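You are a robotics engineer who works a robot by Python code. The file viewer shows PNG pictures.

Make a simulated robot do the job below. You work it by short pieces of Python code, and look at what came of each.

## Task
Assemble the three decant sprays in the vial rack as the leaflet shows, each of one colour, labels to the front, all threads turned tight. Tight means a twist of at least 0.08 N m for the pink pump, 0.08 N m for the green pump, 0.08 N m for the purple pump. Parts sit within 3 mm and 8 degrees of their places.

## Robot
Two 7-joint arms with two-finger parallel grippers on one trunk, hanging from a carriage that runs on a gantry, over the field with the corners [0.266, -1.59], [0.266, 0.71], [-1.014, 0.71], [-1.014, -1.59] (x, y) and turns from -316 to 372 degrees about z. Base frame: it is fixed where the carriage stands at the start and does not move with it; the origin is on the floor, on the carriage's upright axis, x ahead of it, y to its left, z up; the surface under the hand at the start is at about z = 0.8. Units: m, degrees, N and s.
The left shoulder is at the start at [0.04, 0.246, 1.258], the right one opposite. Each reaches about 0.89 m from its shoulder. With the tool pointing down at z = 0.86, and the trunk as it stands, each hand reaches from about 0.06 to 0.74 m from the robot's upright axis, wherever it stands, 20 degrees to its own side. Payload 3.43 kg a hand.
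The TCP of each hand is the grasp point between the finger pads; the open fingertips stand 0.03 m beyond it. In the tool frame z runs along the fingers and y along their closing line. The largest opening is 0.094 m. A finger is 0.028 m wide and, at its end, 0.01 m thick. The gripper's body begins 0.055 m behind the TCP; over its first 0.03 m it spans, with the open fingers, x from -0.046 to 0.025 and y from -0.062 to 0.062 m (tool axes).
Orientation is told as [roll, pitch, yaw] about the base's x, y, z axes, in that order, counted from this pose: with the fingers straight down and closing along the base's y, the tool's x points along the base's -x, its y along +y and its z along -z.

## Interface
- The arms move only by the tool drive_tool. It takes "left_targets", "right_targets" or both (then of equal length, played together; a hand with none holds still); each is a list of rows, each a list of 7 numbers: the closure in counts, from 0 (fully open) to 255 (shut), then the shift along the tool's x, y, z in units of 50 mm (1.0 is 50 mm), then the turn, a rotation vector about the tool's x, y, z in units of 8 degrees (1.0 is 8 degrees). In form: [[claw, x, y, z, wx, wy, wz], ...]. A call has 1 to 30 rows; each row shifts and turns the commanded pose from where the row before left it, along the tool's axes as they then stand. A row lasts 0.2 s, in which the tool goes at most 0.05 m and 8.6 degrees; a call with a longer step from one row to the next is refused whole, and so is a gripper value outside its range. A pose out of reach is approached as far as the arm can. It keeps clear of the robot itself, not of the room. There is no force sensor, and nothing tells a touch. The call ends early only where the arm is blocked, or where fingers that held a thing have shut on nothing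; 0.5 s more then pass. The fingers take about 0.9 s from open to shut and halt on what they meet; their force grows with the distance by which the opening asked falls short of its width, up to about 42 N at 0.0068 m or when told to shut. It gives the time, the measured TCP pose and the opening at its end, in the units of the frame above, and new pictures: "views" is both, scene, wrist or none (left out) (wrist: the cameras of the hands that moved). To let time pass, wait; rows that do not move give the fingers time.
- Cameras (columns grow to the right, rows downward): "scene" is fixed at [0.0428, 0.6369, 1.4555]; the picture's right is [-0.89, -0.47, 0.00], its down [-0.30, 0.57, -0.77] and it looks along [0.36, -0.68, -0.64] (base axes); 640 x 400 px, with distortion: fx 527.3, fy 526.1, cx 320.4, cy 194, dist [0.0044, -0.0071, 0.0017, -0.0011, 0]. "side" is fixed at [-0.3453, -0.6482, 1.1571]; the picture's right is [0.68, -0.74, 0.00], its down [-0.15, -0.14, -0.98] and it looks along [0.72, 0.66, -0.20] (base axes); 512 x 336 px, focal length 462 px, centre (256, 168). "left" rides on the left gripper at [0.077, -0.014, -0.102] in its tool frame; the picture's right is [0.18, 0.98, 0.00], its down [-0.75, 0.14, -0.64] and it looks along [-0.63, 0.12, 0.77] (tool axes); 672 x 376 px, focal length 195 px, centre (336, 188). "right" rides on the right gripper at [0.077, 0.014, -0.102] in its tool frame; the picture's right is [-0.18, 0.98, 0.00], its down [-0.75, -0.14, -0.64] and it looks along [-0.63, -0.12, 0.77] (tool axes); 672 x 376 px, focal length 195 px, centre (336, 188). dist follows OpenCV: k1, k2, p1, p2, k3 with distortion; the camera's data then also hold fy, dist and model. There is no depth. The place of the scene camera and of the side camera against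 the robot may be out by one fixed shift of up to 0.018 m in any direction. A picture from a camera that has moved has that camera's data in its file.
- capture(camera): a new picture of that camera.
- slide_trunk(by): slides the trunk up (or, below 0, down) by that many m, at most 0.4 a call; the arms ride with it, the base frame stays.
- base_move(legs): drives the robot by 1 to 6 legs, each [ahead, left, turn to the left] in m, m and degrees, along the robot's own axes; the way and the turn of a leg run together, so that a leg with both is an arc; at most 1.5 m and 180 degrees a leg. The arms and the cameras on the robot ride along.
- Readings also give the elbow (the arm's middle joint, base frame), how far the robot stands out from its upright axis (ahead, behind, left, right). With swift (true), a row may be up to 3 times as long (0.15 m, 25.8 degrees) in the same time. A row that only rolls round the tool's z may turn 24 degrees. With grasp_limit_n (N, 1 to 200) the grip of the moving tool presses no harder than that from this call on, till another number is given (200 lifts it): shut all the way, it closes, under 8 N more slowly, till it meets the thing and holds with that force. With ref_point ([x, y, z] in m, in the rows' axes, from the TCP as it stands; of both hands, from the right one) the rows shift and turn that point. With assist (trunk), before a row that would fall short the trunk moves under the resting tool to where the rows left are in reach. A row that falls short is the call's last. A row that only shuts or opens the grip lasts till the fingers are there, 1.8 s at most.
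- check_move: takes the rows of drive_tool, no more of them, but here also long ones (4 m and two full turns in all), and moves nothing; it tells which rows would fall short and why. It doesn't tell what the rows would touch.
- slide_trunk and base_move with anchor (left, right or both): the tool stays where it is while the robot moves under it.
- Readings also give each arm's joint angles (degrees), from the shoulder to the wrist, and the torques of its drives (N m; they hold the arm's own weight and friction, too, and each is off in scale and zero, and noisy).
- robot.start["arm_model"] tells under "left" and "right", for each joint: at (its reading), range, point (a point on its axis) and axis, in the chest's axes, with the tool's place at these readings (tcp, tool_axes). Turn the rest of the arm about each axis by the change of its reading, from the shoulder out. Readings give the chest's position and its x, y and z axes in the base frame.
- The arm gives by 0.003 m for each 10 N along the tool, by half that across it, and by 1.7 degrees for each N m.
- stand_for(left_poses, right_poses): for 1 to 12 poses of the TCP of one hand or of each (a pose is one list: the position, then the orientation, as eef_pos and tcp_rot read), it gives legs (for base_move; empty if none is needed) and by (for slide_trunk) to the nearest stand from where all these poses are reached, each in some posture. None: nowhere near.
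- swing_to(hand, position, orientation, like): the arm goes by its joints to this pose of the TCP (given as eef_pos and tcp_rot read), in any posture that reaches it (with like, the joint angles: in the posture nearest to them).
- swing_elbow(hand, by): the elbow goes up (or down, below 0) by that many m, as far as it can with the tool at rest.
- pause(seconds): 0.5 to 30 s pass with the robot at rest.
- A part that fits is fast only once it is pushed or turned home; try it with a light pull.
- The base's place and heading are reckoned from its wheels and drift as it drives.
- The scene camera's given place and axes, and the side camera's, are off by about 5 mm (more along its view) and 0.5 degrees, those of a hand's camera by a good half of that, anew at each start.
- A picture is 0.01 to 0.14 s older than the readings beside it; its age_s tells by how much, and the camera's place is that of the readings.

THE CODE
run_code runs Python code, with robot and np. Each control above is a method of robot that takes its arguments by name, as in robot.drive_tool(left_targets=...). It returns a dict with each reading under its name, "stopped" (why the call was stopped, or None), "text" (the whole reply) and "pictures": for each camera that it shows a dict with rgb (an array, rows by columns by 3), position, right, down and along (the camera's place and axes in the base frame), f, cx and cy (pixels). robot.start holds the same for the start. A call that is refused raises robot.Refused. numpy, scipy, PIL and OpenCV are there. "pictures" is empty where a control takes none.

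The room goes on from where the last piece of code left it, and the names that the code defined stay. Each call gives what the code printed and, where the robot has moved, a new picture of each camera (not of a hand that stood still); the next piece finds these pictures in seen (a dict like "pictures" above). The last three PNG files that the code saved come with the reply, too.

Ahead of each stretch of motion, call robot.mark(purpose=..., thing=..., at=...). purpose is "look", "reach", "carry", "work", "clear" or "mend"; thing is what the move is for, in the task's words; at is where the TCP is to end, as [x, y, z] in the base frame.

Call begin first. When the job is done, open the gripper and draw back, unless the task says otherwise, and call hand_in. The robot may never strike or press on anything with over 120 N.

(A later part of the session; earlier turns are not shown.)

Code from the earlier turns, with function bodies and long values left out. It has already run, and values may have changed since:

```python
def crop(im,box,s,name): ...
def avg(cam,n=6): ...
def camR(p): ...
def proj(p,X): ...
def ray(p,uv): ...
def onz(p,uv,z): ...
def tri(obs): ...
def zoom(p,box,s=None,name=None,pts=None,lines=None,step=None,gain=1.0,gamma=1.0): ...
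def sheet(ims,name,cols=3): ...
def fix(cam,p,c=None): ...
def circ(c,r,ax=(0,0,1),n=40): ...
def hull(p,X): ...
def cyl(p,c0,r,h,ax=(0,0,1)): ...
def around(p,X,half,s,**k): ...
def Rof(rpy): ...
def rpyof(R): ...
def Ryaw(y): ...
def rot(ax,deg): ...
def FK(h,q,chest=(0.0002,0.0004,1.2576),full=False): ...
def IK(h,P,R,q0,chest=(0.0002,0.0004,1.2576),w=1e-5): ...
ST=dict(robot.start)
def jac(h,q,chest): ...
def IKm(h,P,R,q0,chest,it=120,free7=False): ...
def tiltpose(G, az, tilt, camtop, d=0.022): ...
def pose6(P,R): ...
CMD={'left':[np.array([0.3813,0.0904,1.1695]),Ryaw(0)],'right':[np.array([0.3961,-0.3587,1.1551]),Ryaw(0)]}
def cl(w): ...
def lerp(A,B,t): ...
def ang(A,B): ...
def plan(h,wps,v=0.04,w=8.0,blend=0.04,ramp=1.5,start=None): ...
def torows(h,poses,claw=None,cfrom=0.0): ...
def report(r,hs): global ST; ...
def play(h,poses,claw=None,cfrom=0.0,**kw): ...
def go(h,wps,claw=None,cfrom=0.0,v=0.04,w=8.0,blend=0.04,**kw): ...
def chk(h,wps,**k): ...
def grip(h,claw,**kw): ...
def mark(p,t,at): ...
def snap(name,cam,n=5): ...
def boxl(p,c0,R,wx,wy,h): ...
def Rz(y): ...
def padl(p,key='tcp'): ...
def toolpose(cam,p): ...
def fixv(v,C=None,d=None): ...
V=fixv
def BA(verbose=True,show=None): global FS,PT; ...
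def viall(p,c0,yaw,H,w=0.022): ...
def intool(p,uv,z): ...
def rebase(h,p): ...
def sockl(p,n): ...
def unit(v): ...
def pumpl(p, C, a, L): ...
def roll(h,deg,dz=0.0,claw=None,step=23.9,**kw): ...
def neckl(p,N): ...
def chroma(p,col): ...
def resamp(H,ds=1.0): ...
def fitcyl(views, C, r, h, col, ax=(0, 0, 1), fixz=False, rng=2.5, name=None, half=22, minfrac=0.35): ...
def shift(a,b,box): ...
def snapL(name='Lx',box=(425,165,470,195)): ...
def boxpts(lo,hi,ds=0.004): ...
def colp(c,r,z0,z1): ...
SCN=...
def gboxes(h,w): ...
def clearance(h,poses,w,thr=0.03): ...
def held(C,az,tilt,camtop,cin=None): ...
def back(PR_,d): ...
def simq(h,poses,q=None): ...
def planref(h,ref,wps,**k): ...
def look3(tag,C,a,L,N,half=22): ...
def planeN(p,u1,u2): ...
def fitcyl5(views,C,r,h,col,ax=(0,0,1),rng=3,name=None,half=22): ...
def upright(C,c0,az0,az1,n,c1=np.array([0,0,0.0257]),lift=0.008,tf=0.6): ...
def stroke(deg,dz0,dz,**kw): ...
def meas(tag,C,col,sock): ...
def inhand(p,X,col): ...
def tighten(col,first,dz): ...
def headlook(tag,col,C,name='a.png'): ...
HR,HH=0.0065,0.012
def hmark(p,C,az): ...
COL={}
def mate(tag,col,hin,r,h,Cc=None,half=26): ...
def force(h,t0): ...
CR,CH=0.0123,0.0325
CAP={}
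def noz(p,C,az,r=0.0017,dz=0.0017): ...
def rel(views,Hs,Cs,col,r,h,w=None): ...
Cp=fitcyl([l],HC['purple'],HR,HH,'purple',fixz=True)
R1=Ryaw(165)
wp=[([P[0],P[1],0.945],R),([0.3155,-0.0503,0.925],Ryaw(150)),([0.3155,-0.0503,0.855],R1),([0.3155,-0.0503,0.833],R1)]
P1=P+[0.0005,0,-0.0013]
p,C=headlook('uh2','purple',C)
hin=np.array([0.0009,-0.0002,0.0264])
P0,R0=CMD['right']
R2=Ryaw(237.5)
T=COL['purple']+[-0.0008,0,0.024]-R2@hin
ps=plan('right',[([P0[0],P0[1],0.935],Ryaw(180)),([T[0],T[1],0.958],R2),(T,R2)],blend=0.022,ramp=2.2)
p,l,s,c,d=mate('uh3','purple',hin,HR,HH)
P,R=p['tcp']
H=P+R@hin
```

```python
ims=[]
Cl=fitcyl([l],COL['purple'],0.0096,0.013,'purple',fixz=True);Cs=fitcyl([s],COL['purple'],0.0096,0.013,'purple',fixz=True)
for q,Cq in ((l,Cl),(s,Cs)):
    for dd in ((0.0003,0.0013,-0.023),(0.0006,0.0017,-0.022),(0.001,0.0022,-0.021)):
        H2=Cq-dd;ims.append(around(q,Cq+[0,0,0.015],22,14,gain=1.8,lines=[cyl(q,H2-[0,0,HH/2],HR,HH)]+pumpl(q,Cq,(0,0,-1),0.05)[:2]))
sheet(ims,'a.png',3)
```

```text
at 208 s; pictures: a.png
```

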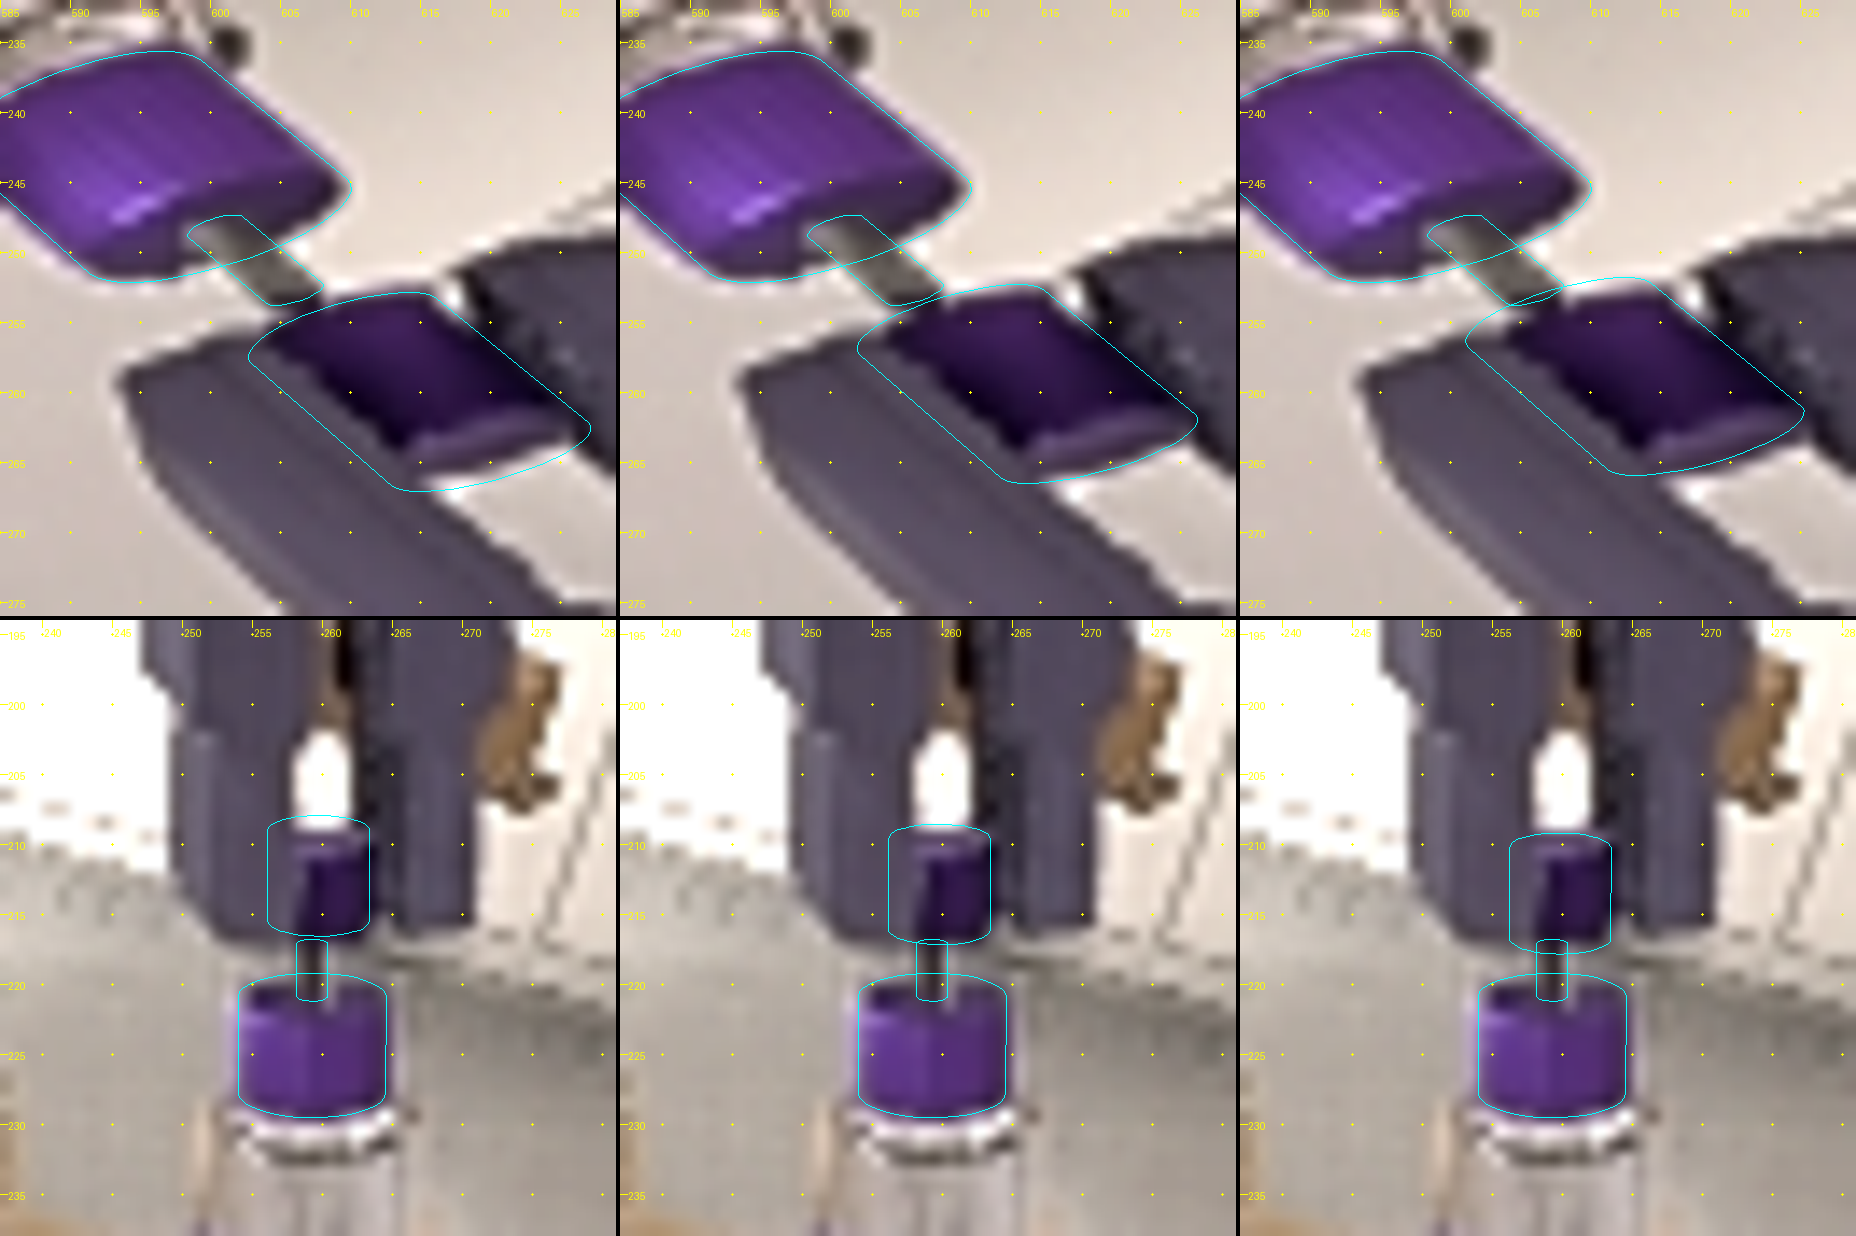

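```python
P,R=CMD['right']
go('right',[(P+[0.0004,0.0016,-0.0008],R)],255,v=0.003)
p,l,s,c,d=mate('uh4','purple',hin,HR,HH)
P,R=p['tcp'];H=P+R@hin;H2=COL['purple']+[0,0,0.0212]
x=rel([p,l],[H,H2],[H+d,COL['purple']],'purple',HR,HH)
Cl=fitcyl([l],COL['purple'],0.0096,0.013,'purple',fixz=True);Cs=fitcyl([s],COL['purple'],0.0096,0.013,'purple',fixz=True)
sheet([around(q,Cq+[0,0,0.012],24,13,gain=1.8,lines=[cyl(q,Cq+[0,0,-x[2]-HH/2],HR,HH)]+pumpl(q,Cq,(0,0,-1),0.05)[:2]) for q,Cq in((l,Cl),(s,Cs),(p,H+d))],'b.png',3)
```

```text
right t 208.9 pos [ 0.2416 -0.1237  0.9284] rot [-0.1, 0.0, -122.6] err mm [ 1.2 -0.7  0.7] deg [ 0.1  0.1 -0.1] w 0.0122 chest 1.3779
   q [83.6, 22.9, -126.7, 128.3, -60.9, -28.0, -47.4] tau [15.57, 0.16, 6.18, 3.21, 0.07, -0.15, 0.06]
left shift [-0.34  0.46]
tcp [ 0.2416 -0.124   0.9276] held [ 0.2419 -0.1231  0.9012] collar (hand cam) [ 0.241  -0.1241  0.8781] diff mm [ -1.   -1.  -23.1] in tool [-1.3 -0.3 23.1]
collar - held mm [ -0.4   0.5 -20.9] res px [ 0.39 -0.21 -0.32  0.56]
at 209 s; pictures: scene, side, a.png, b.png
```

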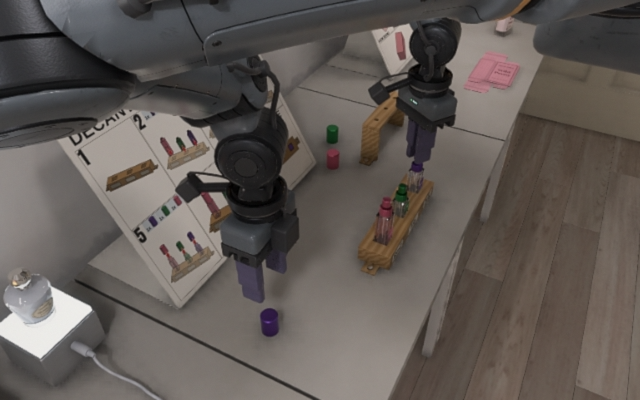

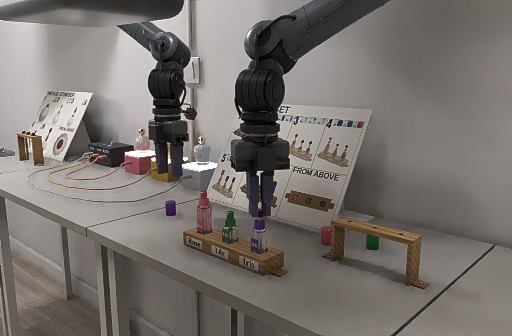

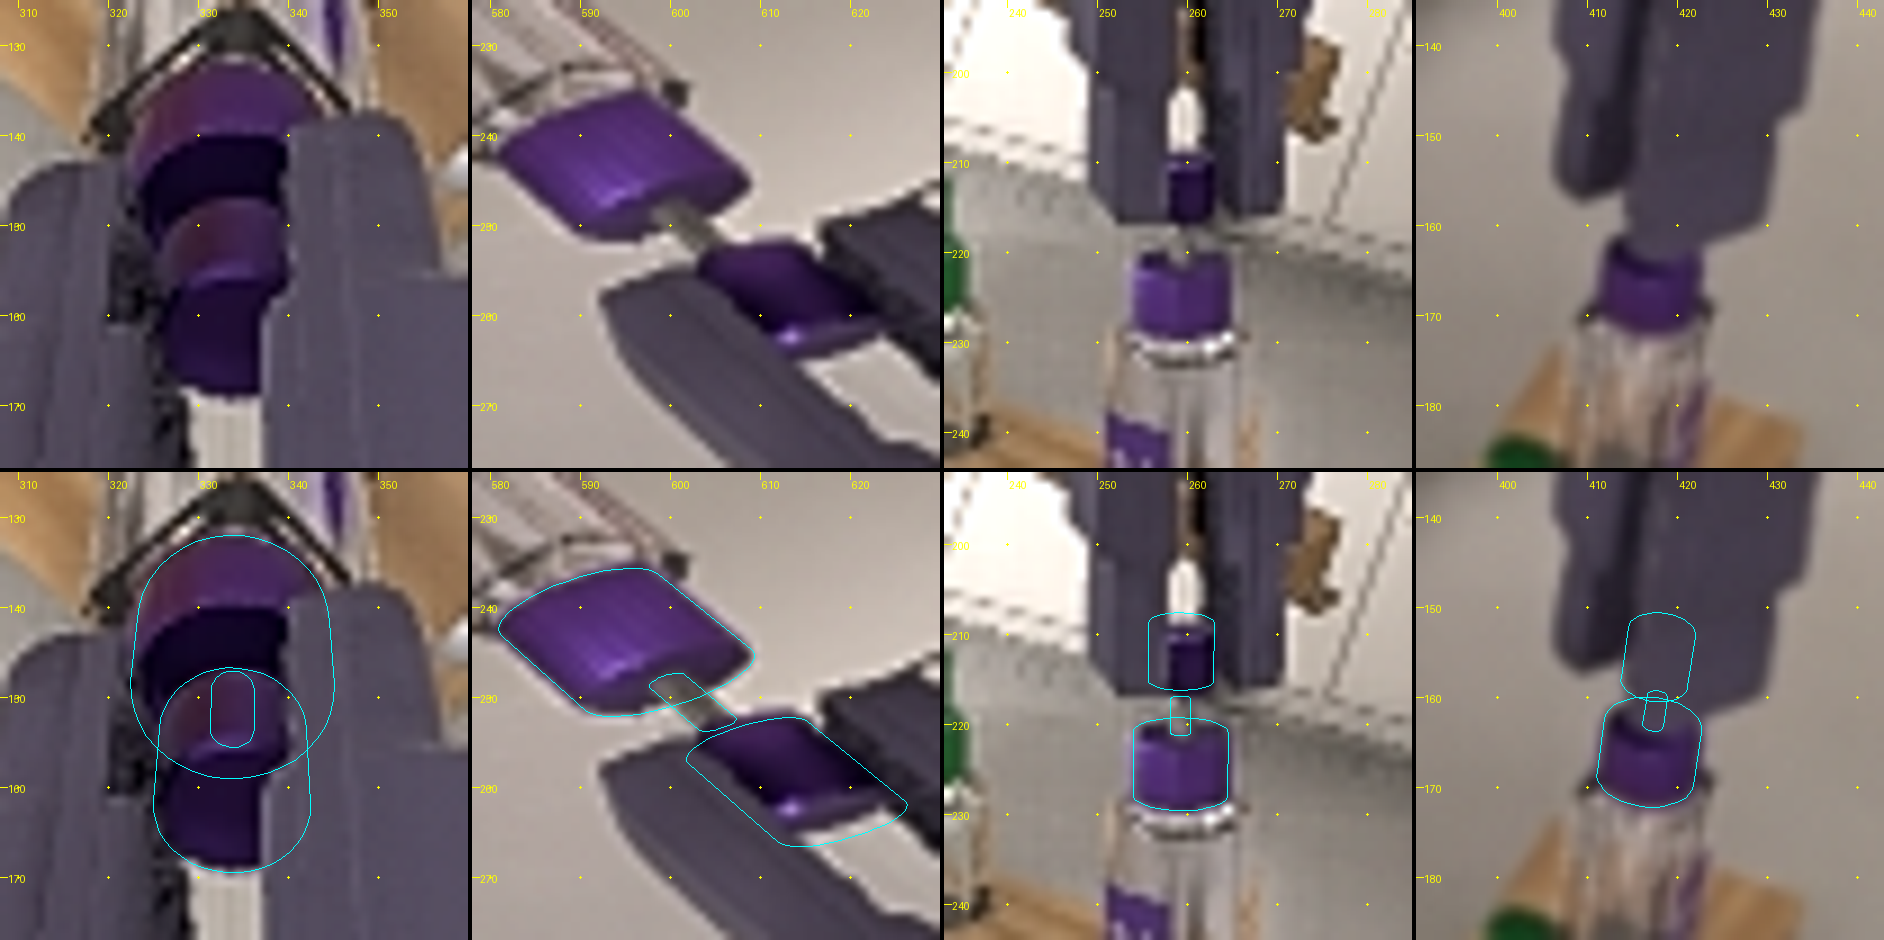

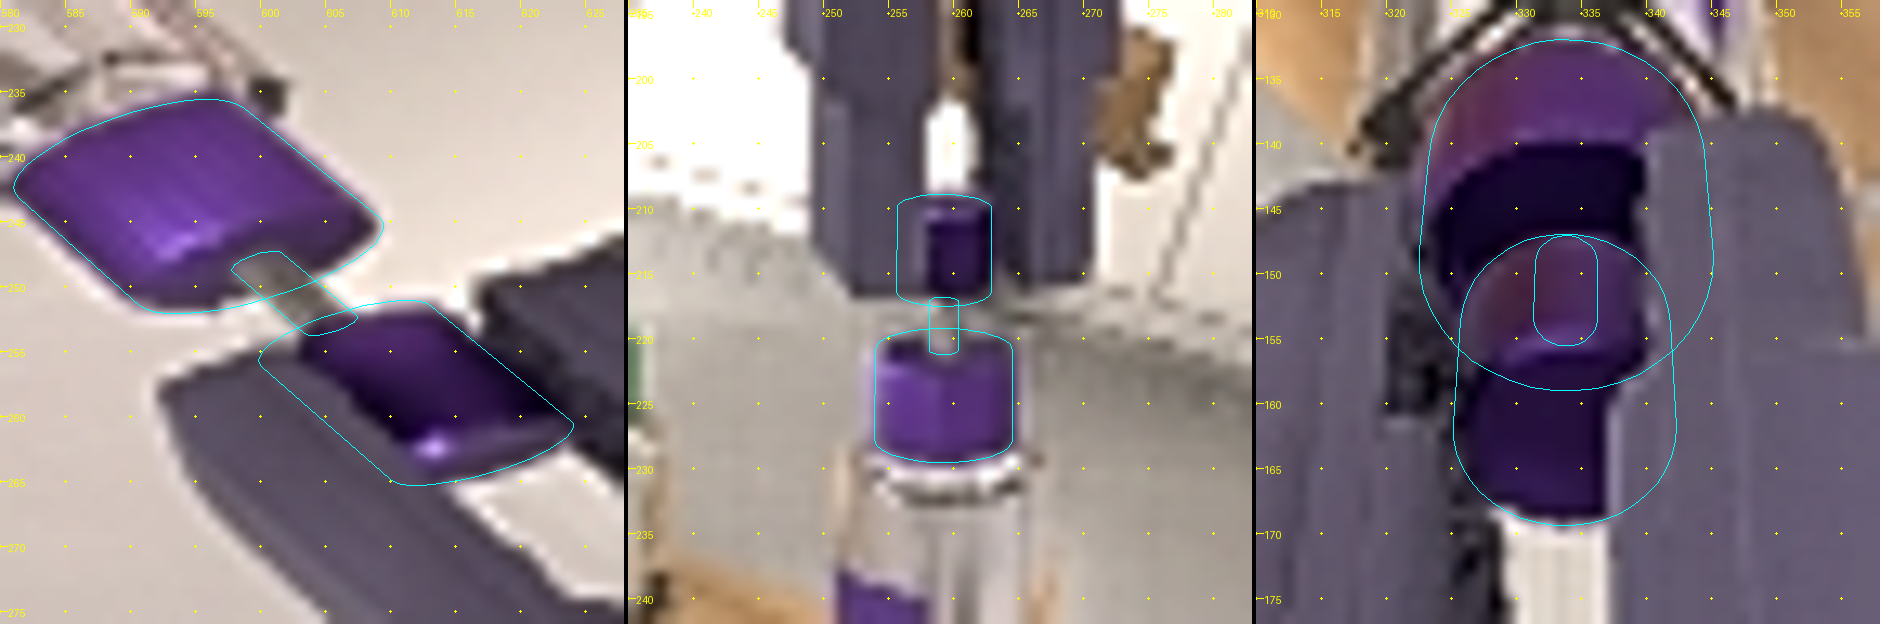

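```python
tau0=np.array(ST['right_joint torques'])
P,R=CMD['right'];Pu0=P.copy()
mark('work','purple spray head',P+[0,0,-0.007])
go('right',[(P+[-0.0003,0,-0.001],R),(P+[-0.0003,0,-0.013],R)],255,v=0.002,blend=0.001,grasp_limit_n=200)
p,l,s,c,d=mate('uh5','purple',hin,HR,HH)
print(CMD['right'][0],force('right',tau0))
P,R=p['tcp'];H=P+R@hin
x=rel([p,l],[H,COL['purple']+[0,0,0.015]],[H+d,COL['purple']],'purple',HR,HH)
```

```text
right t 210.8 pos [ 0.2415 -0.1227  0.9216] rot [0.0, -0.2, -122.1] err mm [1.4 0.3 6.9] deg [-0.2  0.1  0.4] w 0.0123 chest 1.3781
   q [82.6, 22.5, -127.0, 127.3, -60.4, -28.6, -48.6] tau [11.48, -0.26, 3.62, 0.1, 0.69, -0.39, 0.02]
left shift [-0.83  0.62]
tcp [ 0.2407 -0.1233  0.9213] held [ 0.2409 -0.1224  0.8949] collar (hand cam) [ 0.2407 -0.1234  0.8781] diff mm [ -0.3  -1.  -16.8] in tool [-0.9  0.3 16.8]
[ 0.2401 -0.123   0.9147] [  0.6   3.2 -21.3]
collar - held mm [  0.4   0.7 -14.1] res px [ 0.52 -0.28 -0.43  0.76]
at 211 s; pictures: scene, right, side, a.png
```

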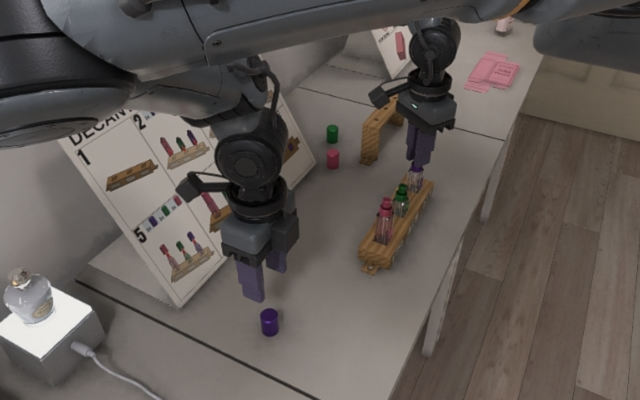

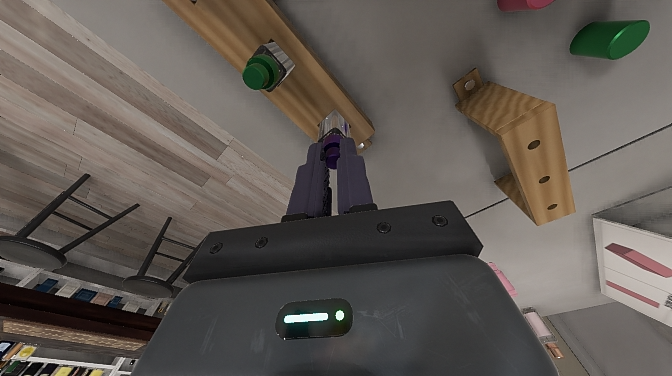

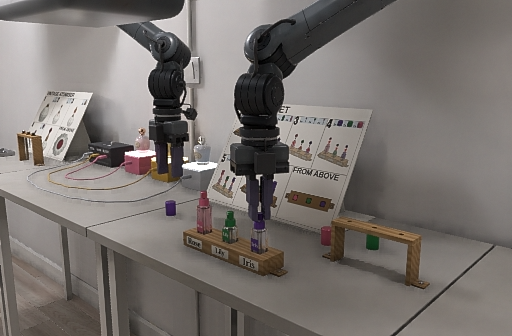

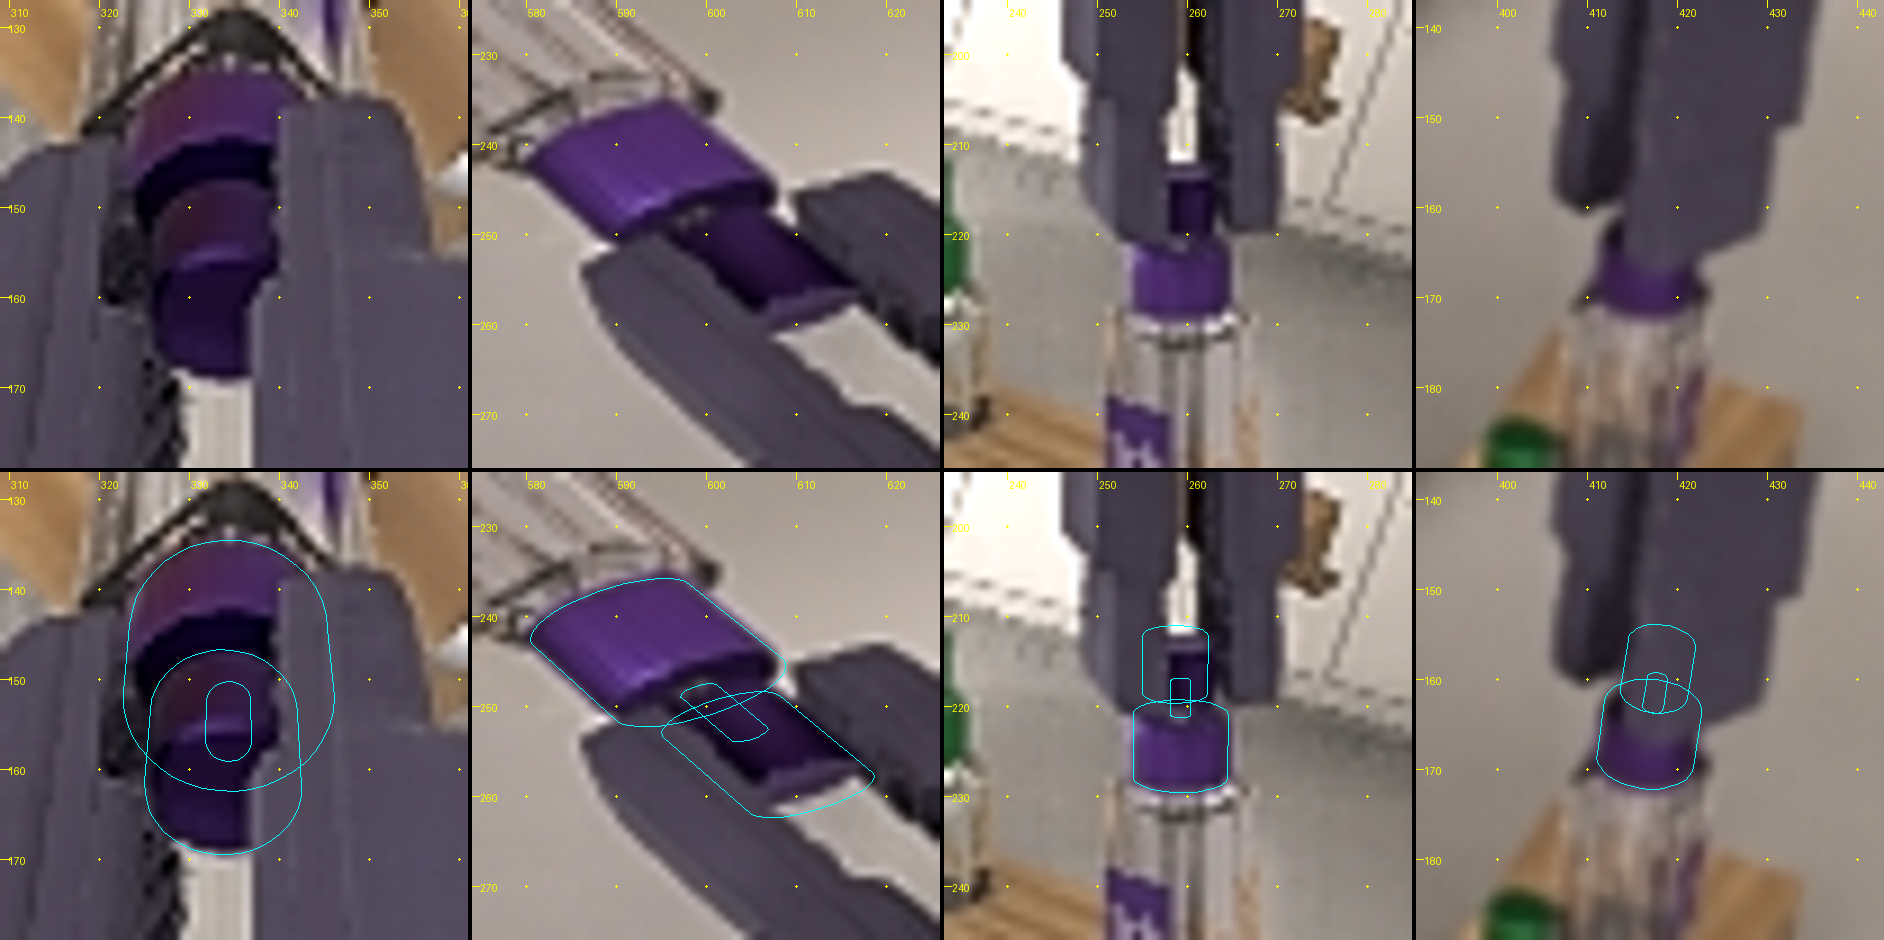

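```python
l6,s6,p6=l,s,p
P,R=CMD['right']
mark('work','purple spray head',[P[0],P[1],0.9245])
go('right',[([P[0],P[1],0.9245],R)],255,v=0.005)
p=snap('uh6','right',8);l=snapL();s=snap('sdx','side')
print(p['tcp'][0],force('right',tau0))
X=COL['purple']+[0,0,0.004]
sheet([around(q,X,26,12,gain=1.6) for q in (l6,s6,p6,l,s,p)],'b.png',3)
```

```text
right t 211.8 pos [ 0.2416 -0.1223  0.9245] rot [0.0, -0.1, -122.2] err mm [1.5 0.7 0. ] deg [-0.1  0.1  0.3] w 0.0123 chest 1.3778
   q [83.0, 22.6, -126.8, 127.9, -60.9, -28.4, -48.0] tau [15.99, -0.35, 6.93, 3.31, 0.11, 0.0, 0.09]
left shift [-0.48  0.28]
[ 0.2408 -0.1219  0.9245] [0.2 1.1 1.5]
at 212 s; pictures: scene, right, side, b.png
```

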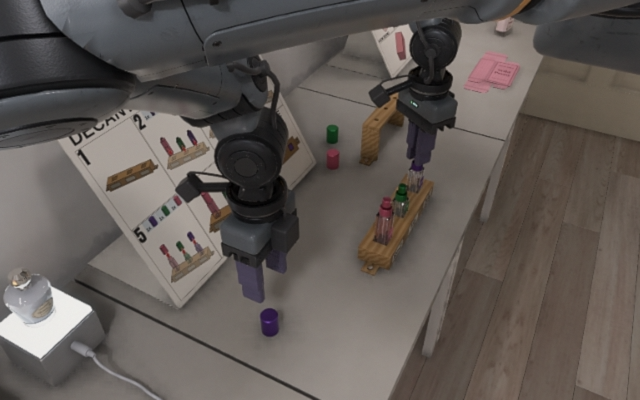

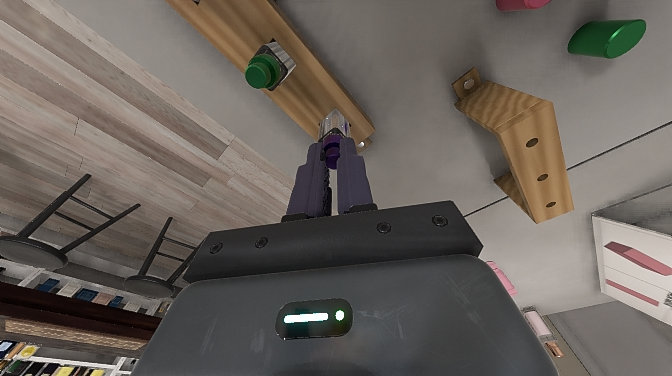

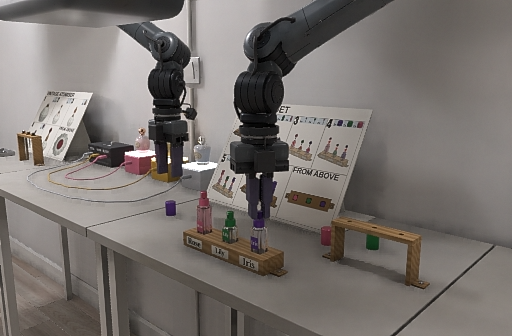

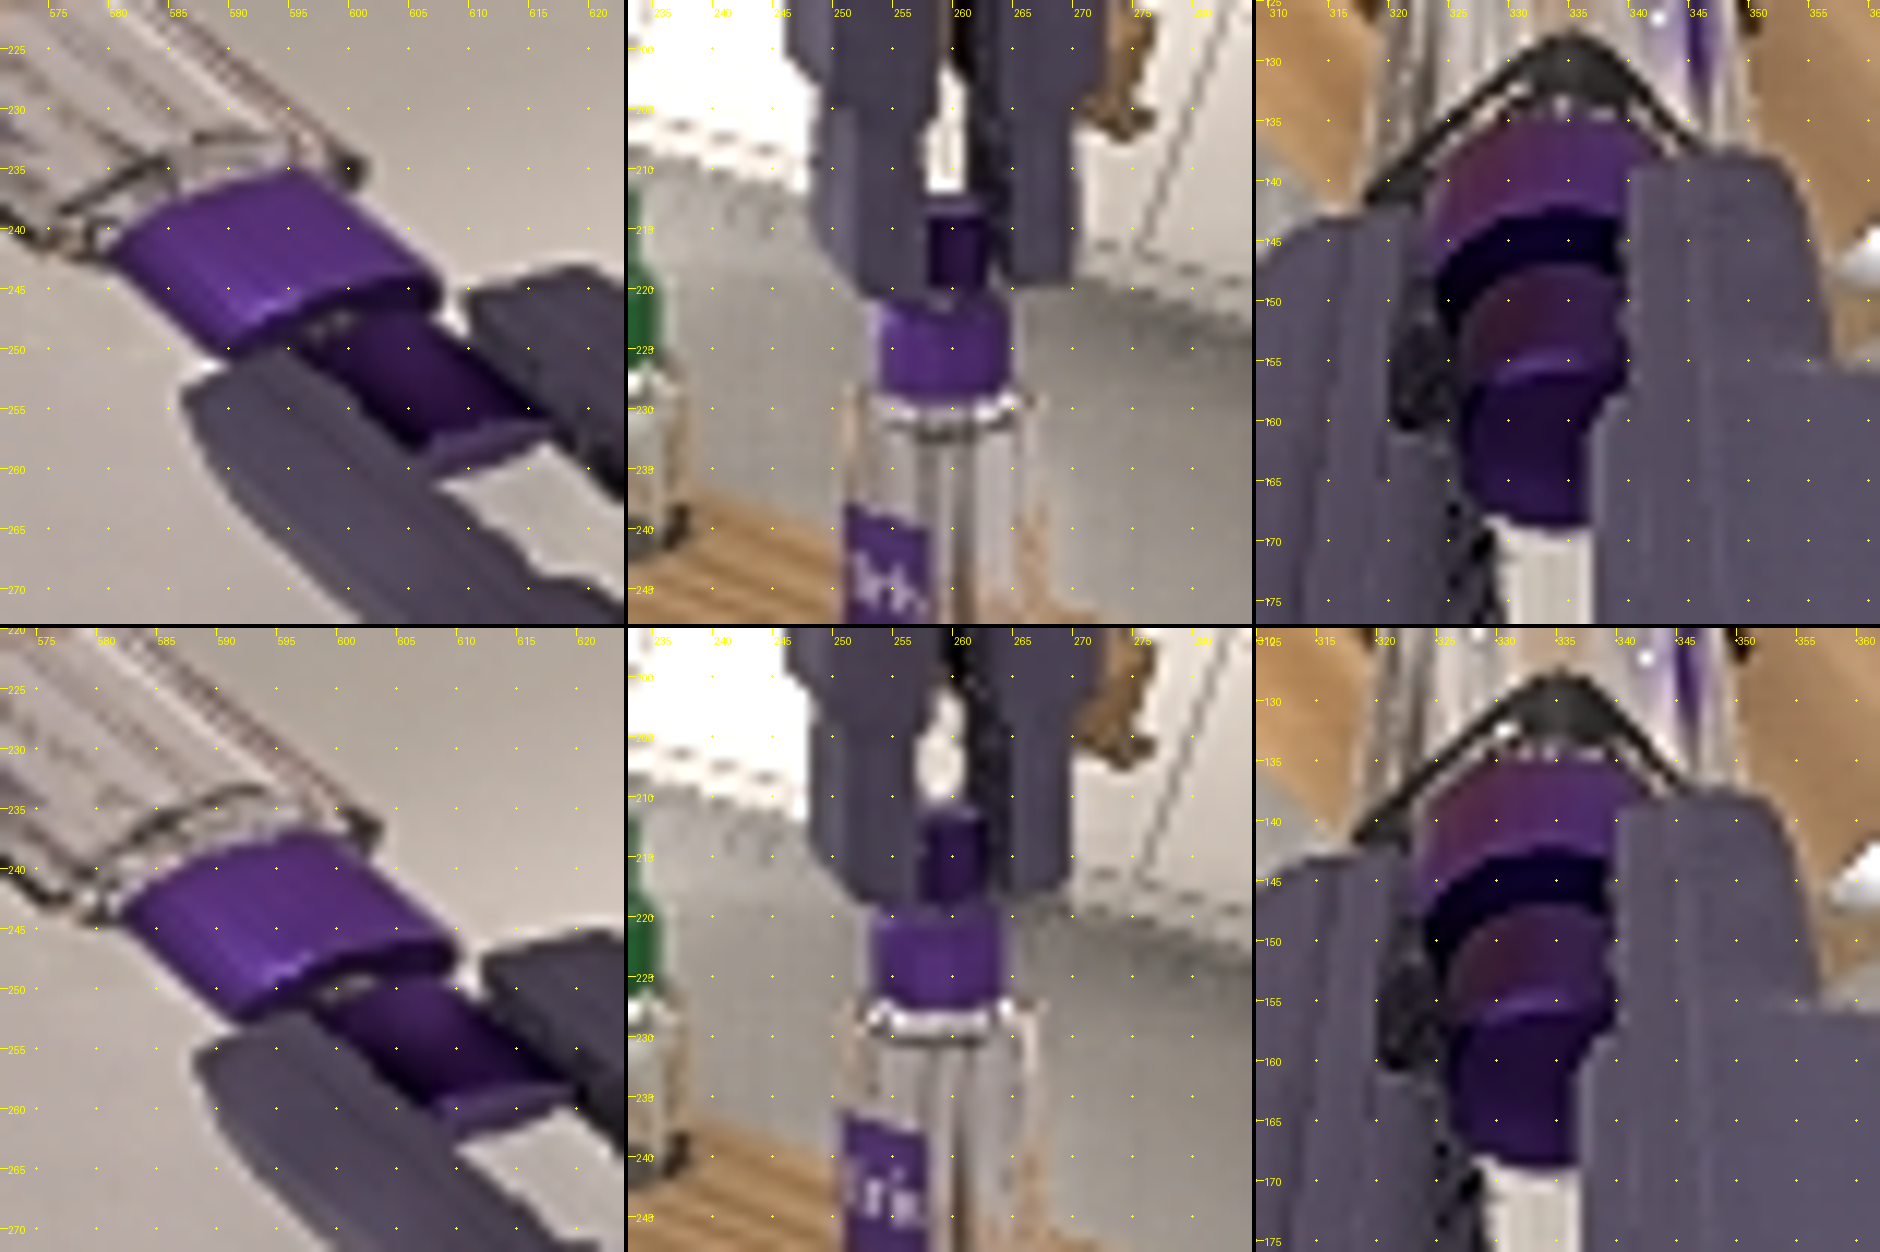

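```python
P,R=CMD['right']
mark('work','purple spray head',[P[0],P[1],0.9208])
go('right',[([P[0],P[1]-0.0006,0.9208],R)],255,v=0.004)
P,R=CMD['right']
mark('clear','purple spray head',[P[0],P[1],0.955])
grip('right',cl(0.042))
p,C=headlook('uh7','purple',COL['purple']+[0,0,0.016])
col='purple';SCN[col+'h']=colp(COL[col],0.0065,COL[col][2]+0.008,COL[col][2]+0.021)
l=snapL();s=snap('sdx','side',10);c=snap('scx','scene',10)
ims=[]
for col in COL:
    Cc=fitcyl([l,s,c] if col!='purple' else [l,s],COL[col],0.0096,0.013,col,fixz=True);print(col,Cc)
    for q in (l,s): ims.append(around(q,Cc+[0,0,0.008],20,12,gain=1.8,lines=[cyl(q,Cc+[0,0,0.0148-HH/2],HR,HH)]+pumpl(q,Cc,(0,0,-1),0.05)[:1]+([noz(q,Cc+[0,0,0.0148],178.5,dz=0.0025)] if q is s else [])))
sheet(ims[::2]+ims[1::2],'b.png',3)
print([fitcyl([p,V('gh1'),V('gh7'),c],CAP[k],CR,CH,k) for k in CAP])
for yw in (215,232):
    R1=Ryaw(yw);G=np.r_[CAP['pink'][:2],0.846]
    wp=[([P[0],P[1],0.955],R),([G[0],G[1],0.925],R1),(G,R1)]
    ps=plan('right',wp,blend=0.02);clearance('right',ps,0.042,0.04);q=simq('right',ps)
    T=COL['pink']+[0,0,0.07];R2=Ryaw(232)
    ps=plan('right',[([G[0],G[1],0.93],R1),([T[0],T[1],0.99],R2),(T,R2)],blend=0.02,start=ps[-1]);clearance('right',ps,0.025,0.04);simq('right',ps,q)
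```

```text
right t 212.7 pos [ 0.2403 -0.1235  0.9219] rot [0.0, -0.1, -122.2] err mm [0.2 0.1 1.1] deg [-0.1  0.1  0.3] w 0.0123 chest 1.3779
   q [82.6, 22.7, -127.0, 127.4, -60.5, -28.7, -48.6] tau [15.48, 0.44, 6.35, 3.21, 0.26, -0.14, 0.01]
right t 213.7 pos [ 0.2403 -0.1235  0.9219] rot [0.0, -0.1, -122.2] err mm [0.2 0.1 1.1] deg [-0.1  0.1  0.3] w 0.0419 chest 1.3779
   q [82.6, 22.7, -127.0, 127.4, -60.5, -28.7, -48.6] tau [15.52, 0.68, 6.54, 3.26, 0.0, -0.07, 0.02]
tcp [ 0.2402 -0.1234  0.921 ] head [ 0.2408 -0.1233  0.8941] in tool [0.0004 0.0005 0.0269]
left shift [-0.26  0.35]
pink [0.241  0.0256 0.8907]
green [ 0.241  -0.0494  0.8651]
purple [ 0.2409 -0.1238  0.8781]
[array([ 0.4192, -0.1512,  0.8142]), array([ 0.461 , -0.2328,  0.8138])]
9 rows; clearance mm {'table': (17.0, 'tip+', 8), 'stand': (25.8, 'bulge', 8), 'purplev': (16.7, 'tip+', 0), 'pinkcap': (3.9, 'tip-', 7), 'greencap': (35.7, 'fing+', 8), 'leaf': (0.0, 'cam', 8), 'purpleh': (13.3, 'tip+', 0)}
q [  74.   26. -118.   90.  -55.  -14.  -62.] margins [14, 15, 20, 23, 23, 24, 26, 28, 29]
11 rows; clearance mm {'table': (32.8, 'tip+', 0), 'pinkv': (25.7, 'tip+', 10), 'pinkcap': (0.0, 'tip+', 0), 'leaf': (2.6, 'cam', 0), 'pinkh': (19.3, 'tip+', 10)}
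q [  90.   -5. -120.  116.  -63.  -13.  -24.] margins [27, 23, 21, 20, 20, 20, 20, 20, 20, 18, 18]
9 rows; clearance mm {'table': (17.0, 'tip+', 8), 'stand': (27.8, 'bulge', 8), 'purplev': (16.7, 'tip+', 0), 'pinkcap': (4.1, 'tip-', 7), 'greencap': (35.2, 'fing+', 8), 'leaf': (7.0, 'cam', 8), 'purpleh': (13.3, 'tip+', 0)}
q [  74.   26. -118.   90.  -55.  -14.  -79.] margins [14, 15, 20, 23, 24, 24, 26, 28, 29]
11 rows; clearance mm {'table': (32.8, 'tip+', 0), 'pinkv': (25.7, 'tip+', 10), 'pinkcap': (0.0, 'tip+', 0), 'leaf': (14.5, 'cam', 0), 'pinkh': (19.3, 'tip+', 10)}
q [  89.   -5. -120.  116.  -63.  -13.  -24.] margins [27, 23, 21, 20, 20, 20, 20, 20, 20, 18, 18]
at 214 s; pictures: scene, right, side, a.png, b.png
```

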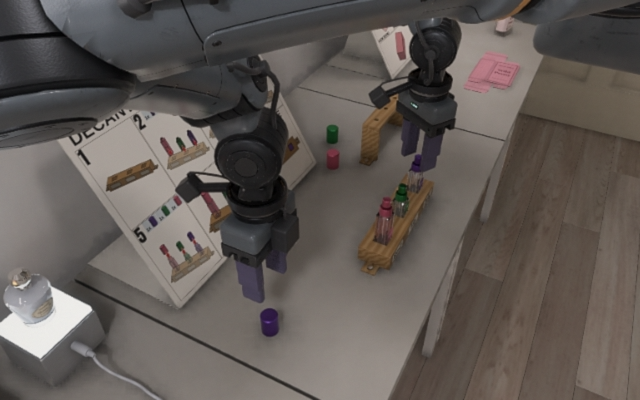

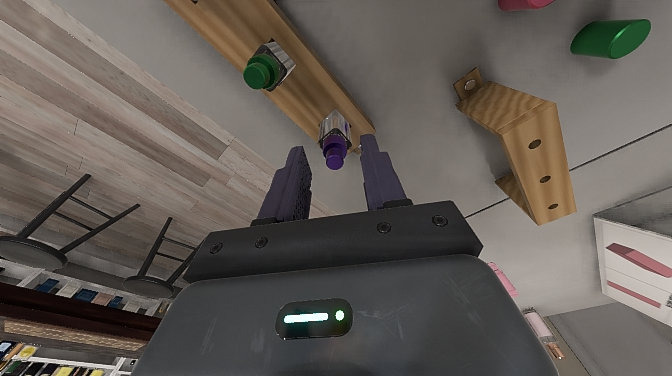

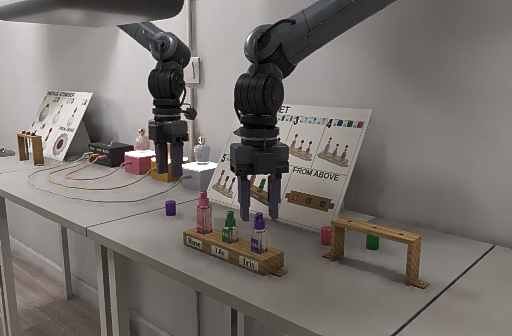

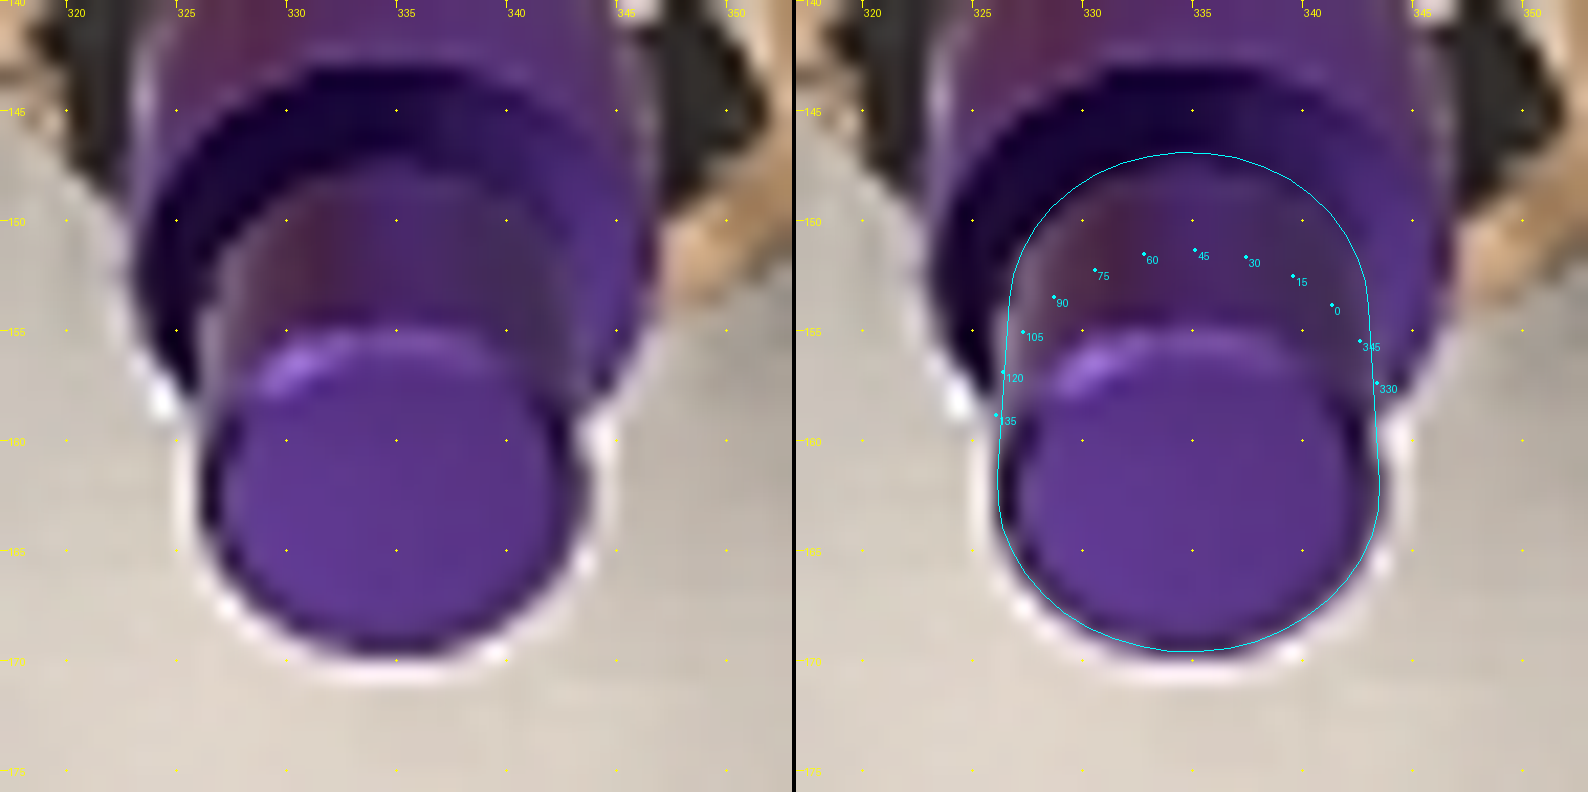

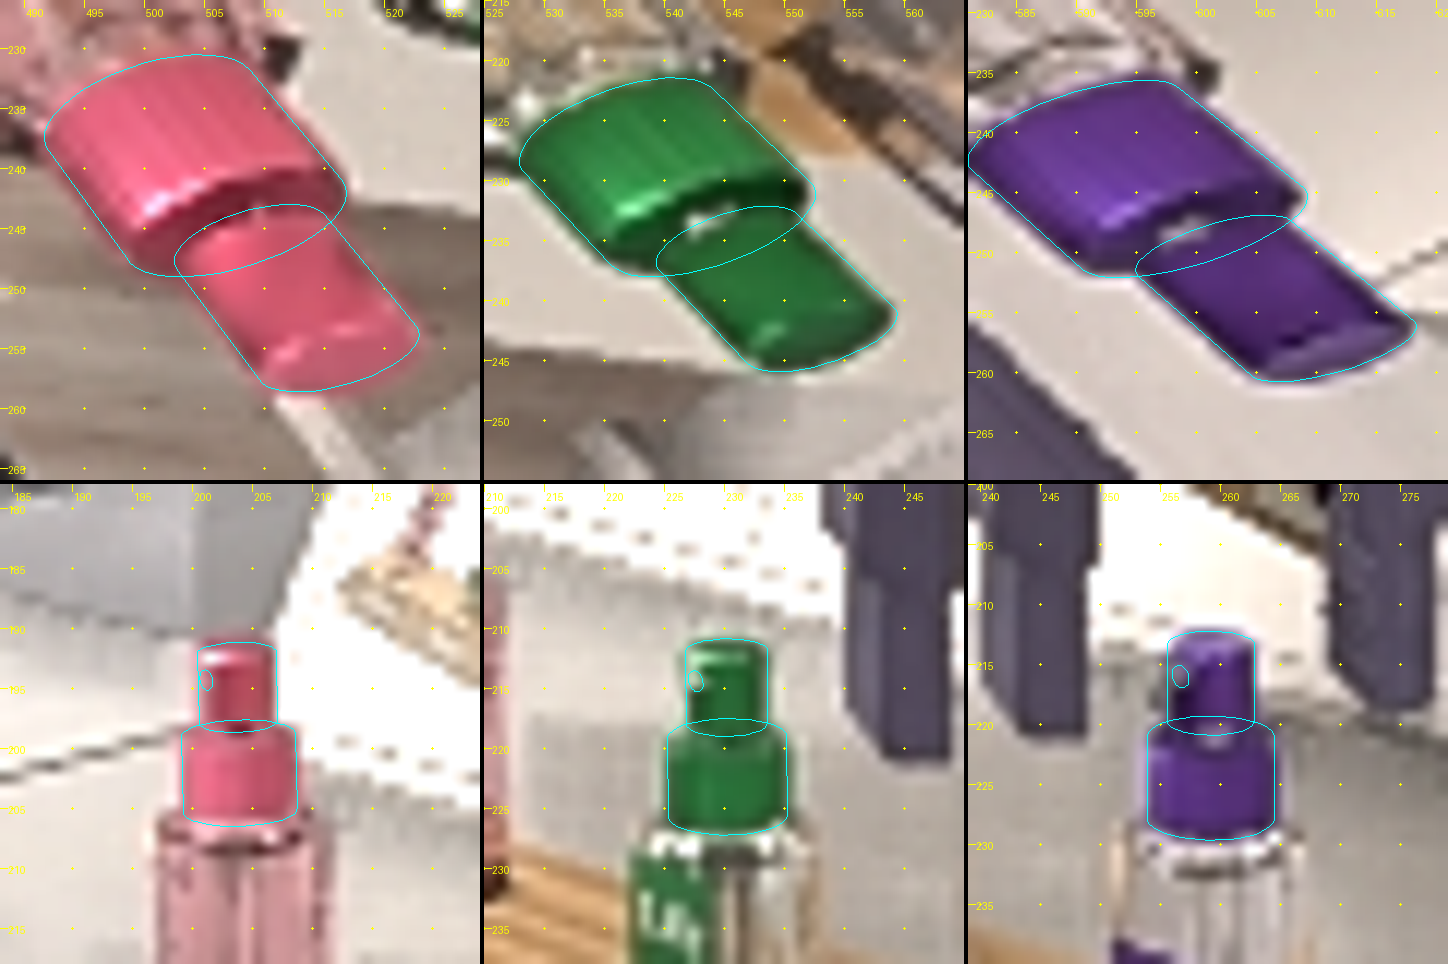

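```python
CAP['pink'][:2]=[0.4195,-0.1513];CAP['green'][:2]=[0.4612,-0.233]
P,R=CMD['right']
for yw in (245,255,265,275):
    R1=Ryaw(yw);G=np.r_[CAP['pink'][:2],0.846]
    wp=[([P[0],P[1],0.955],R),([G[0],G[1],0.925],R1),(G,R1)]
    ps=plan('right',wp,blend=0.02);clearance('right',ps,0.042,0.045)
print()
for yw in (200,215,232,245,260,275):
    clearance('right',[(np.r_[CAP['green'][:2],0.846],Ryaw(yw))],0.042,0.045)
```

```text
9 rows; clearance mm {'table': (17.0, 'tip+', 8), 'stand': (28.2, 'bulge', 8), 'purplev': (16.6, 'tip+', 0), 'pinkcap': (6.3, 'tip-', 7), 'greencap': (41.1, 'fing+', 8), 'leaf': (12.5, 'tip+', 8), 'purpleh': (13.3, 'tip+', 0)}
9 rows; clearance mm {'table': (17.0, 'tip+', 8), 'stand': (26.9, 'bulge', 8), 'purplev': (16.6, 'tip+', 0), 'pinkcap': (7.5, 'tip-', 7), 'leaf': (7.3, 'tip+', 8), 'purpleh': (13.3, 'tip+', 0)}
9 rows; clearance mm {'table': (17.0, 'tip+', 8), 'stand': (26.6, 'bulge', 8), 'purplev': (16.6, 'tip+', 0), 'pinkcap': (9.0, 'tip+', 7), 'leaf': (5.1, 'tip+', 8), 'purpleh': (13.3, 'tip+', 0)}
9 rows; clearance mm {'table': (17.0, 'tip+', 8), 'stand': (29.9, 'bulge', 8), 'purplev': (16.8, 'tip+', 0), 'pinkcap': (8.9, 'tip+', 7), 'leaf': (7.0, 'tip+', 8), 'purpleh': (13.3, 'tip+', 0)}

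1 rows; clearance mm {'table': (17.0, 'tip+', 0), 'stand': (33.1, 'bulge', 0), 'pinkcap': (39.0, 'fing-', 0), 'greencap': (6.8, 'tip-', 0), 'leaf': (42.3, 'body', 0)}
1 rows; clearance mm {'table': (17.0, 'tip+', 0), 'stand': (29.8, 'body', 0), 'pinkcap': (37.5, 'fing-', 0), 'greencap': (5.6, 'tip-', 0), 'leaf': (19.6, 'cam', 0)}
1 rows; clearance mm {'table': (17.0, 'tip+', 0), 'stand': (23.6, 'body', 0), 'pinkcap': (37.2, 'fing-', 0), 'greencap': (5.6, 'tip-', 0), 'leaf': (1.6, 'cam', 0)}
1 rows; clearance mm {'table': (17.0, 'tip+', 0), 'stand': (23.0, 'body', 0), 'pinkcap': (41.7, 'fing-', 0), 'greencap': (6.3, 'tip+', 0), 'leaf': (0.2, 'cam', 0)}
1 rows; clearance mm {'table': (17.0, 'tip+', 0), 'stand': (23.5, 'body', 0), 'greencap': (8.1, 'tip+', 0), 'leaf': (6.4, 'cam', 0)}
1 rows; clearance mm {'table': (17.0, 'tip+', 0), 'stand': (23.9, 'body', 0), 'greencap': (8.9, 'tip+', 0), 'leaf': (28.1, 'cam', 0)}
at 214 s; pictures: none, as the robot has not moved
```

```python
X=SCN['leaf'];print(X.min(0),X.max(0),len(X))
E=X[X[:,1]<-0.12]
ims=[]
for q,box in ((V('gh1'),(0,0,240,200)),(V('gh8'),(0,120,240,376)),(c,(230,60,360,200))):
    ims.append(zoom(q,box,s=2 if q is not c else 4,pts=proj(q,E[::3]),gain=1.4))
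sheet(ims,'a.png',3)
```

```text
[ 0.4513 -0.1423  0.8031] [0.6101 0.2804 1.0636] 3000
at 214 s; pictures: a.png
```

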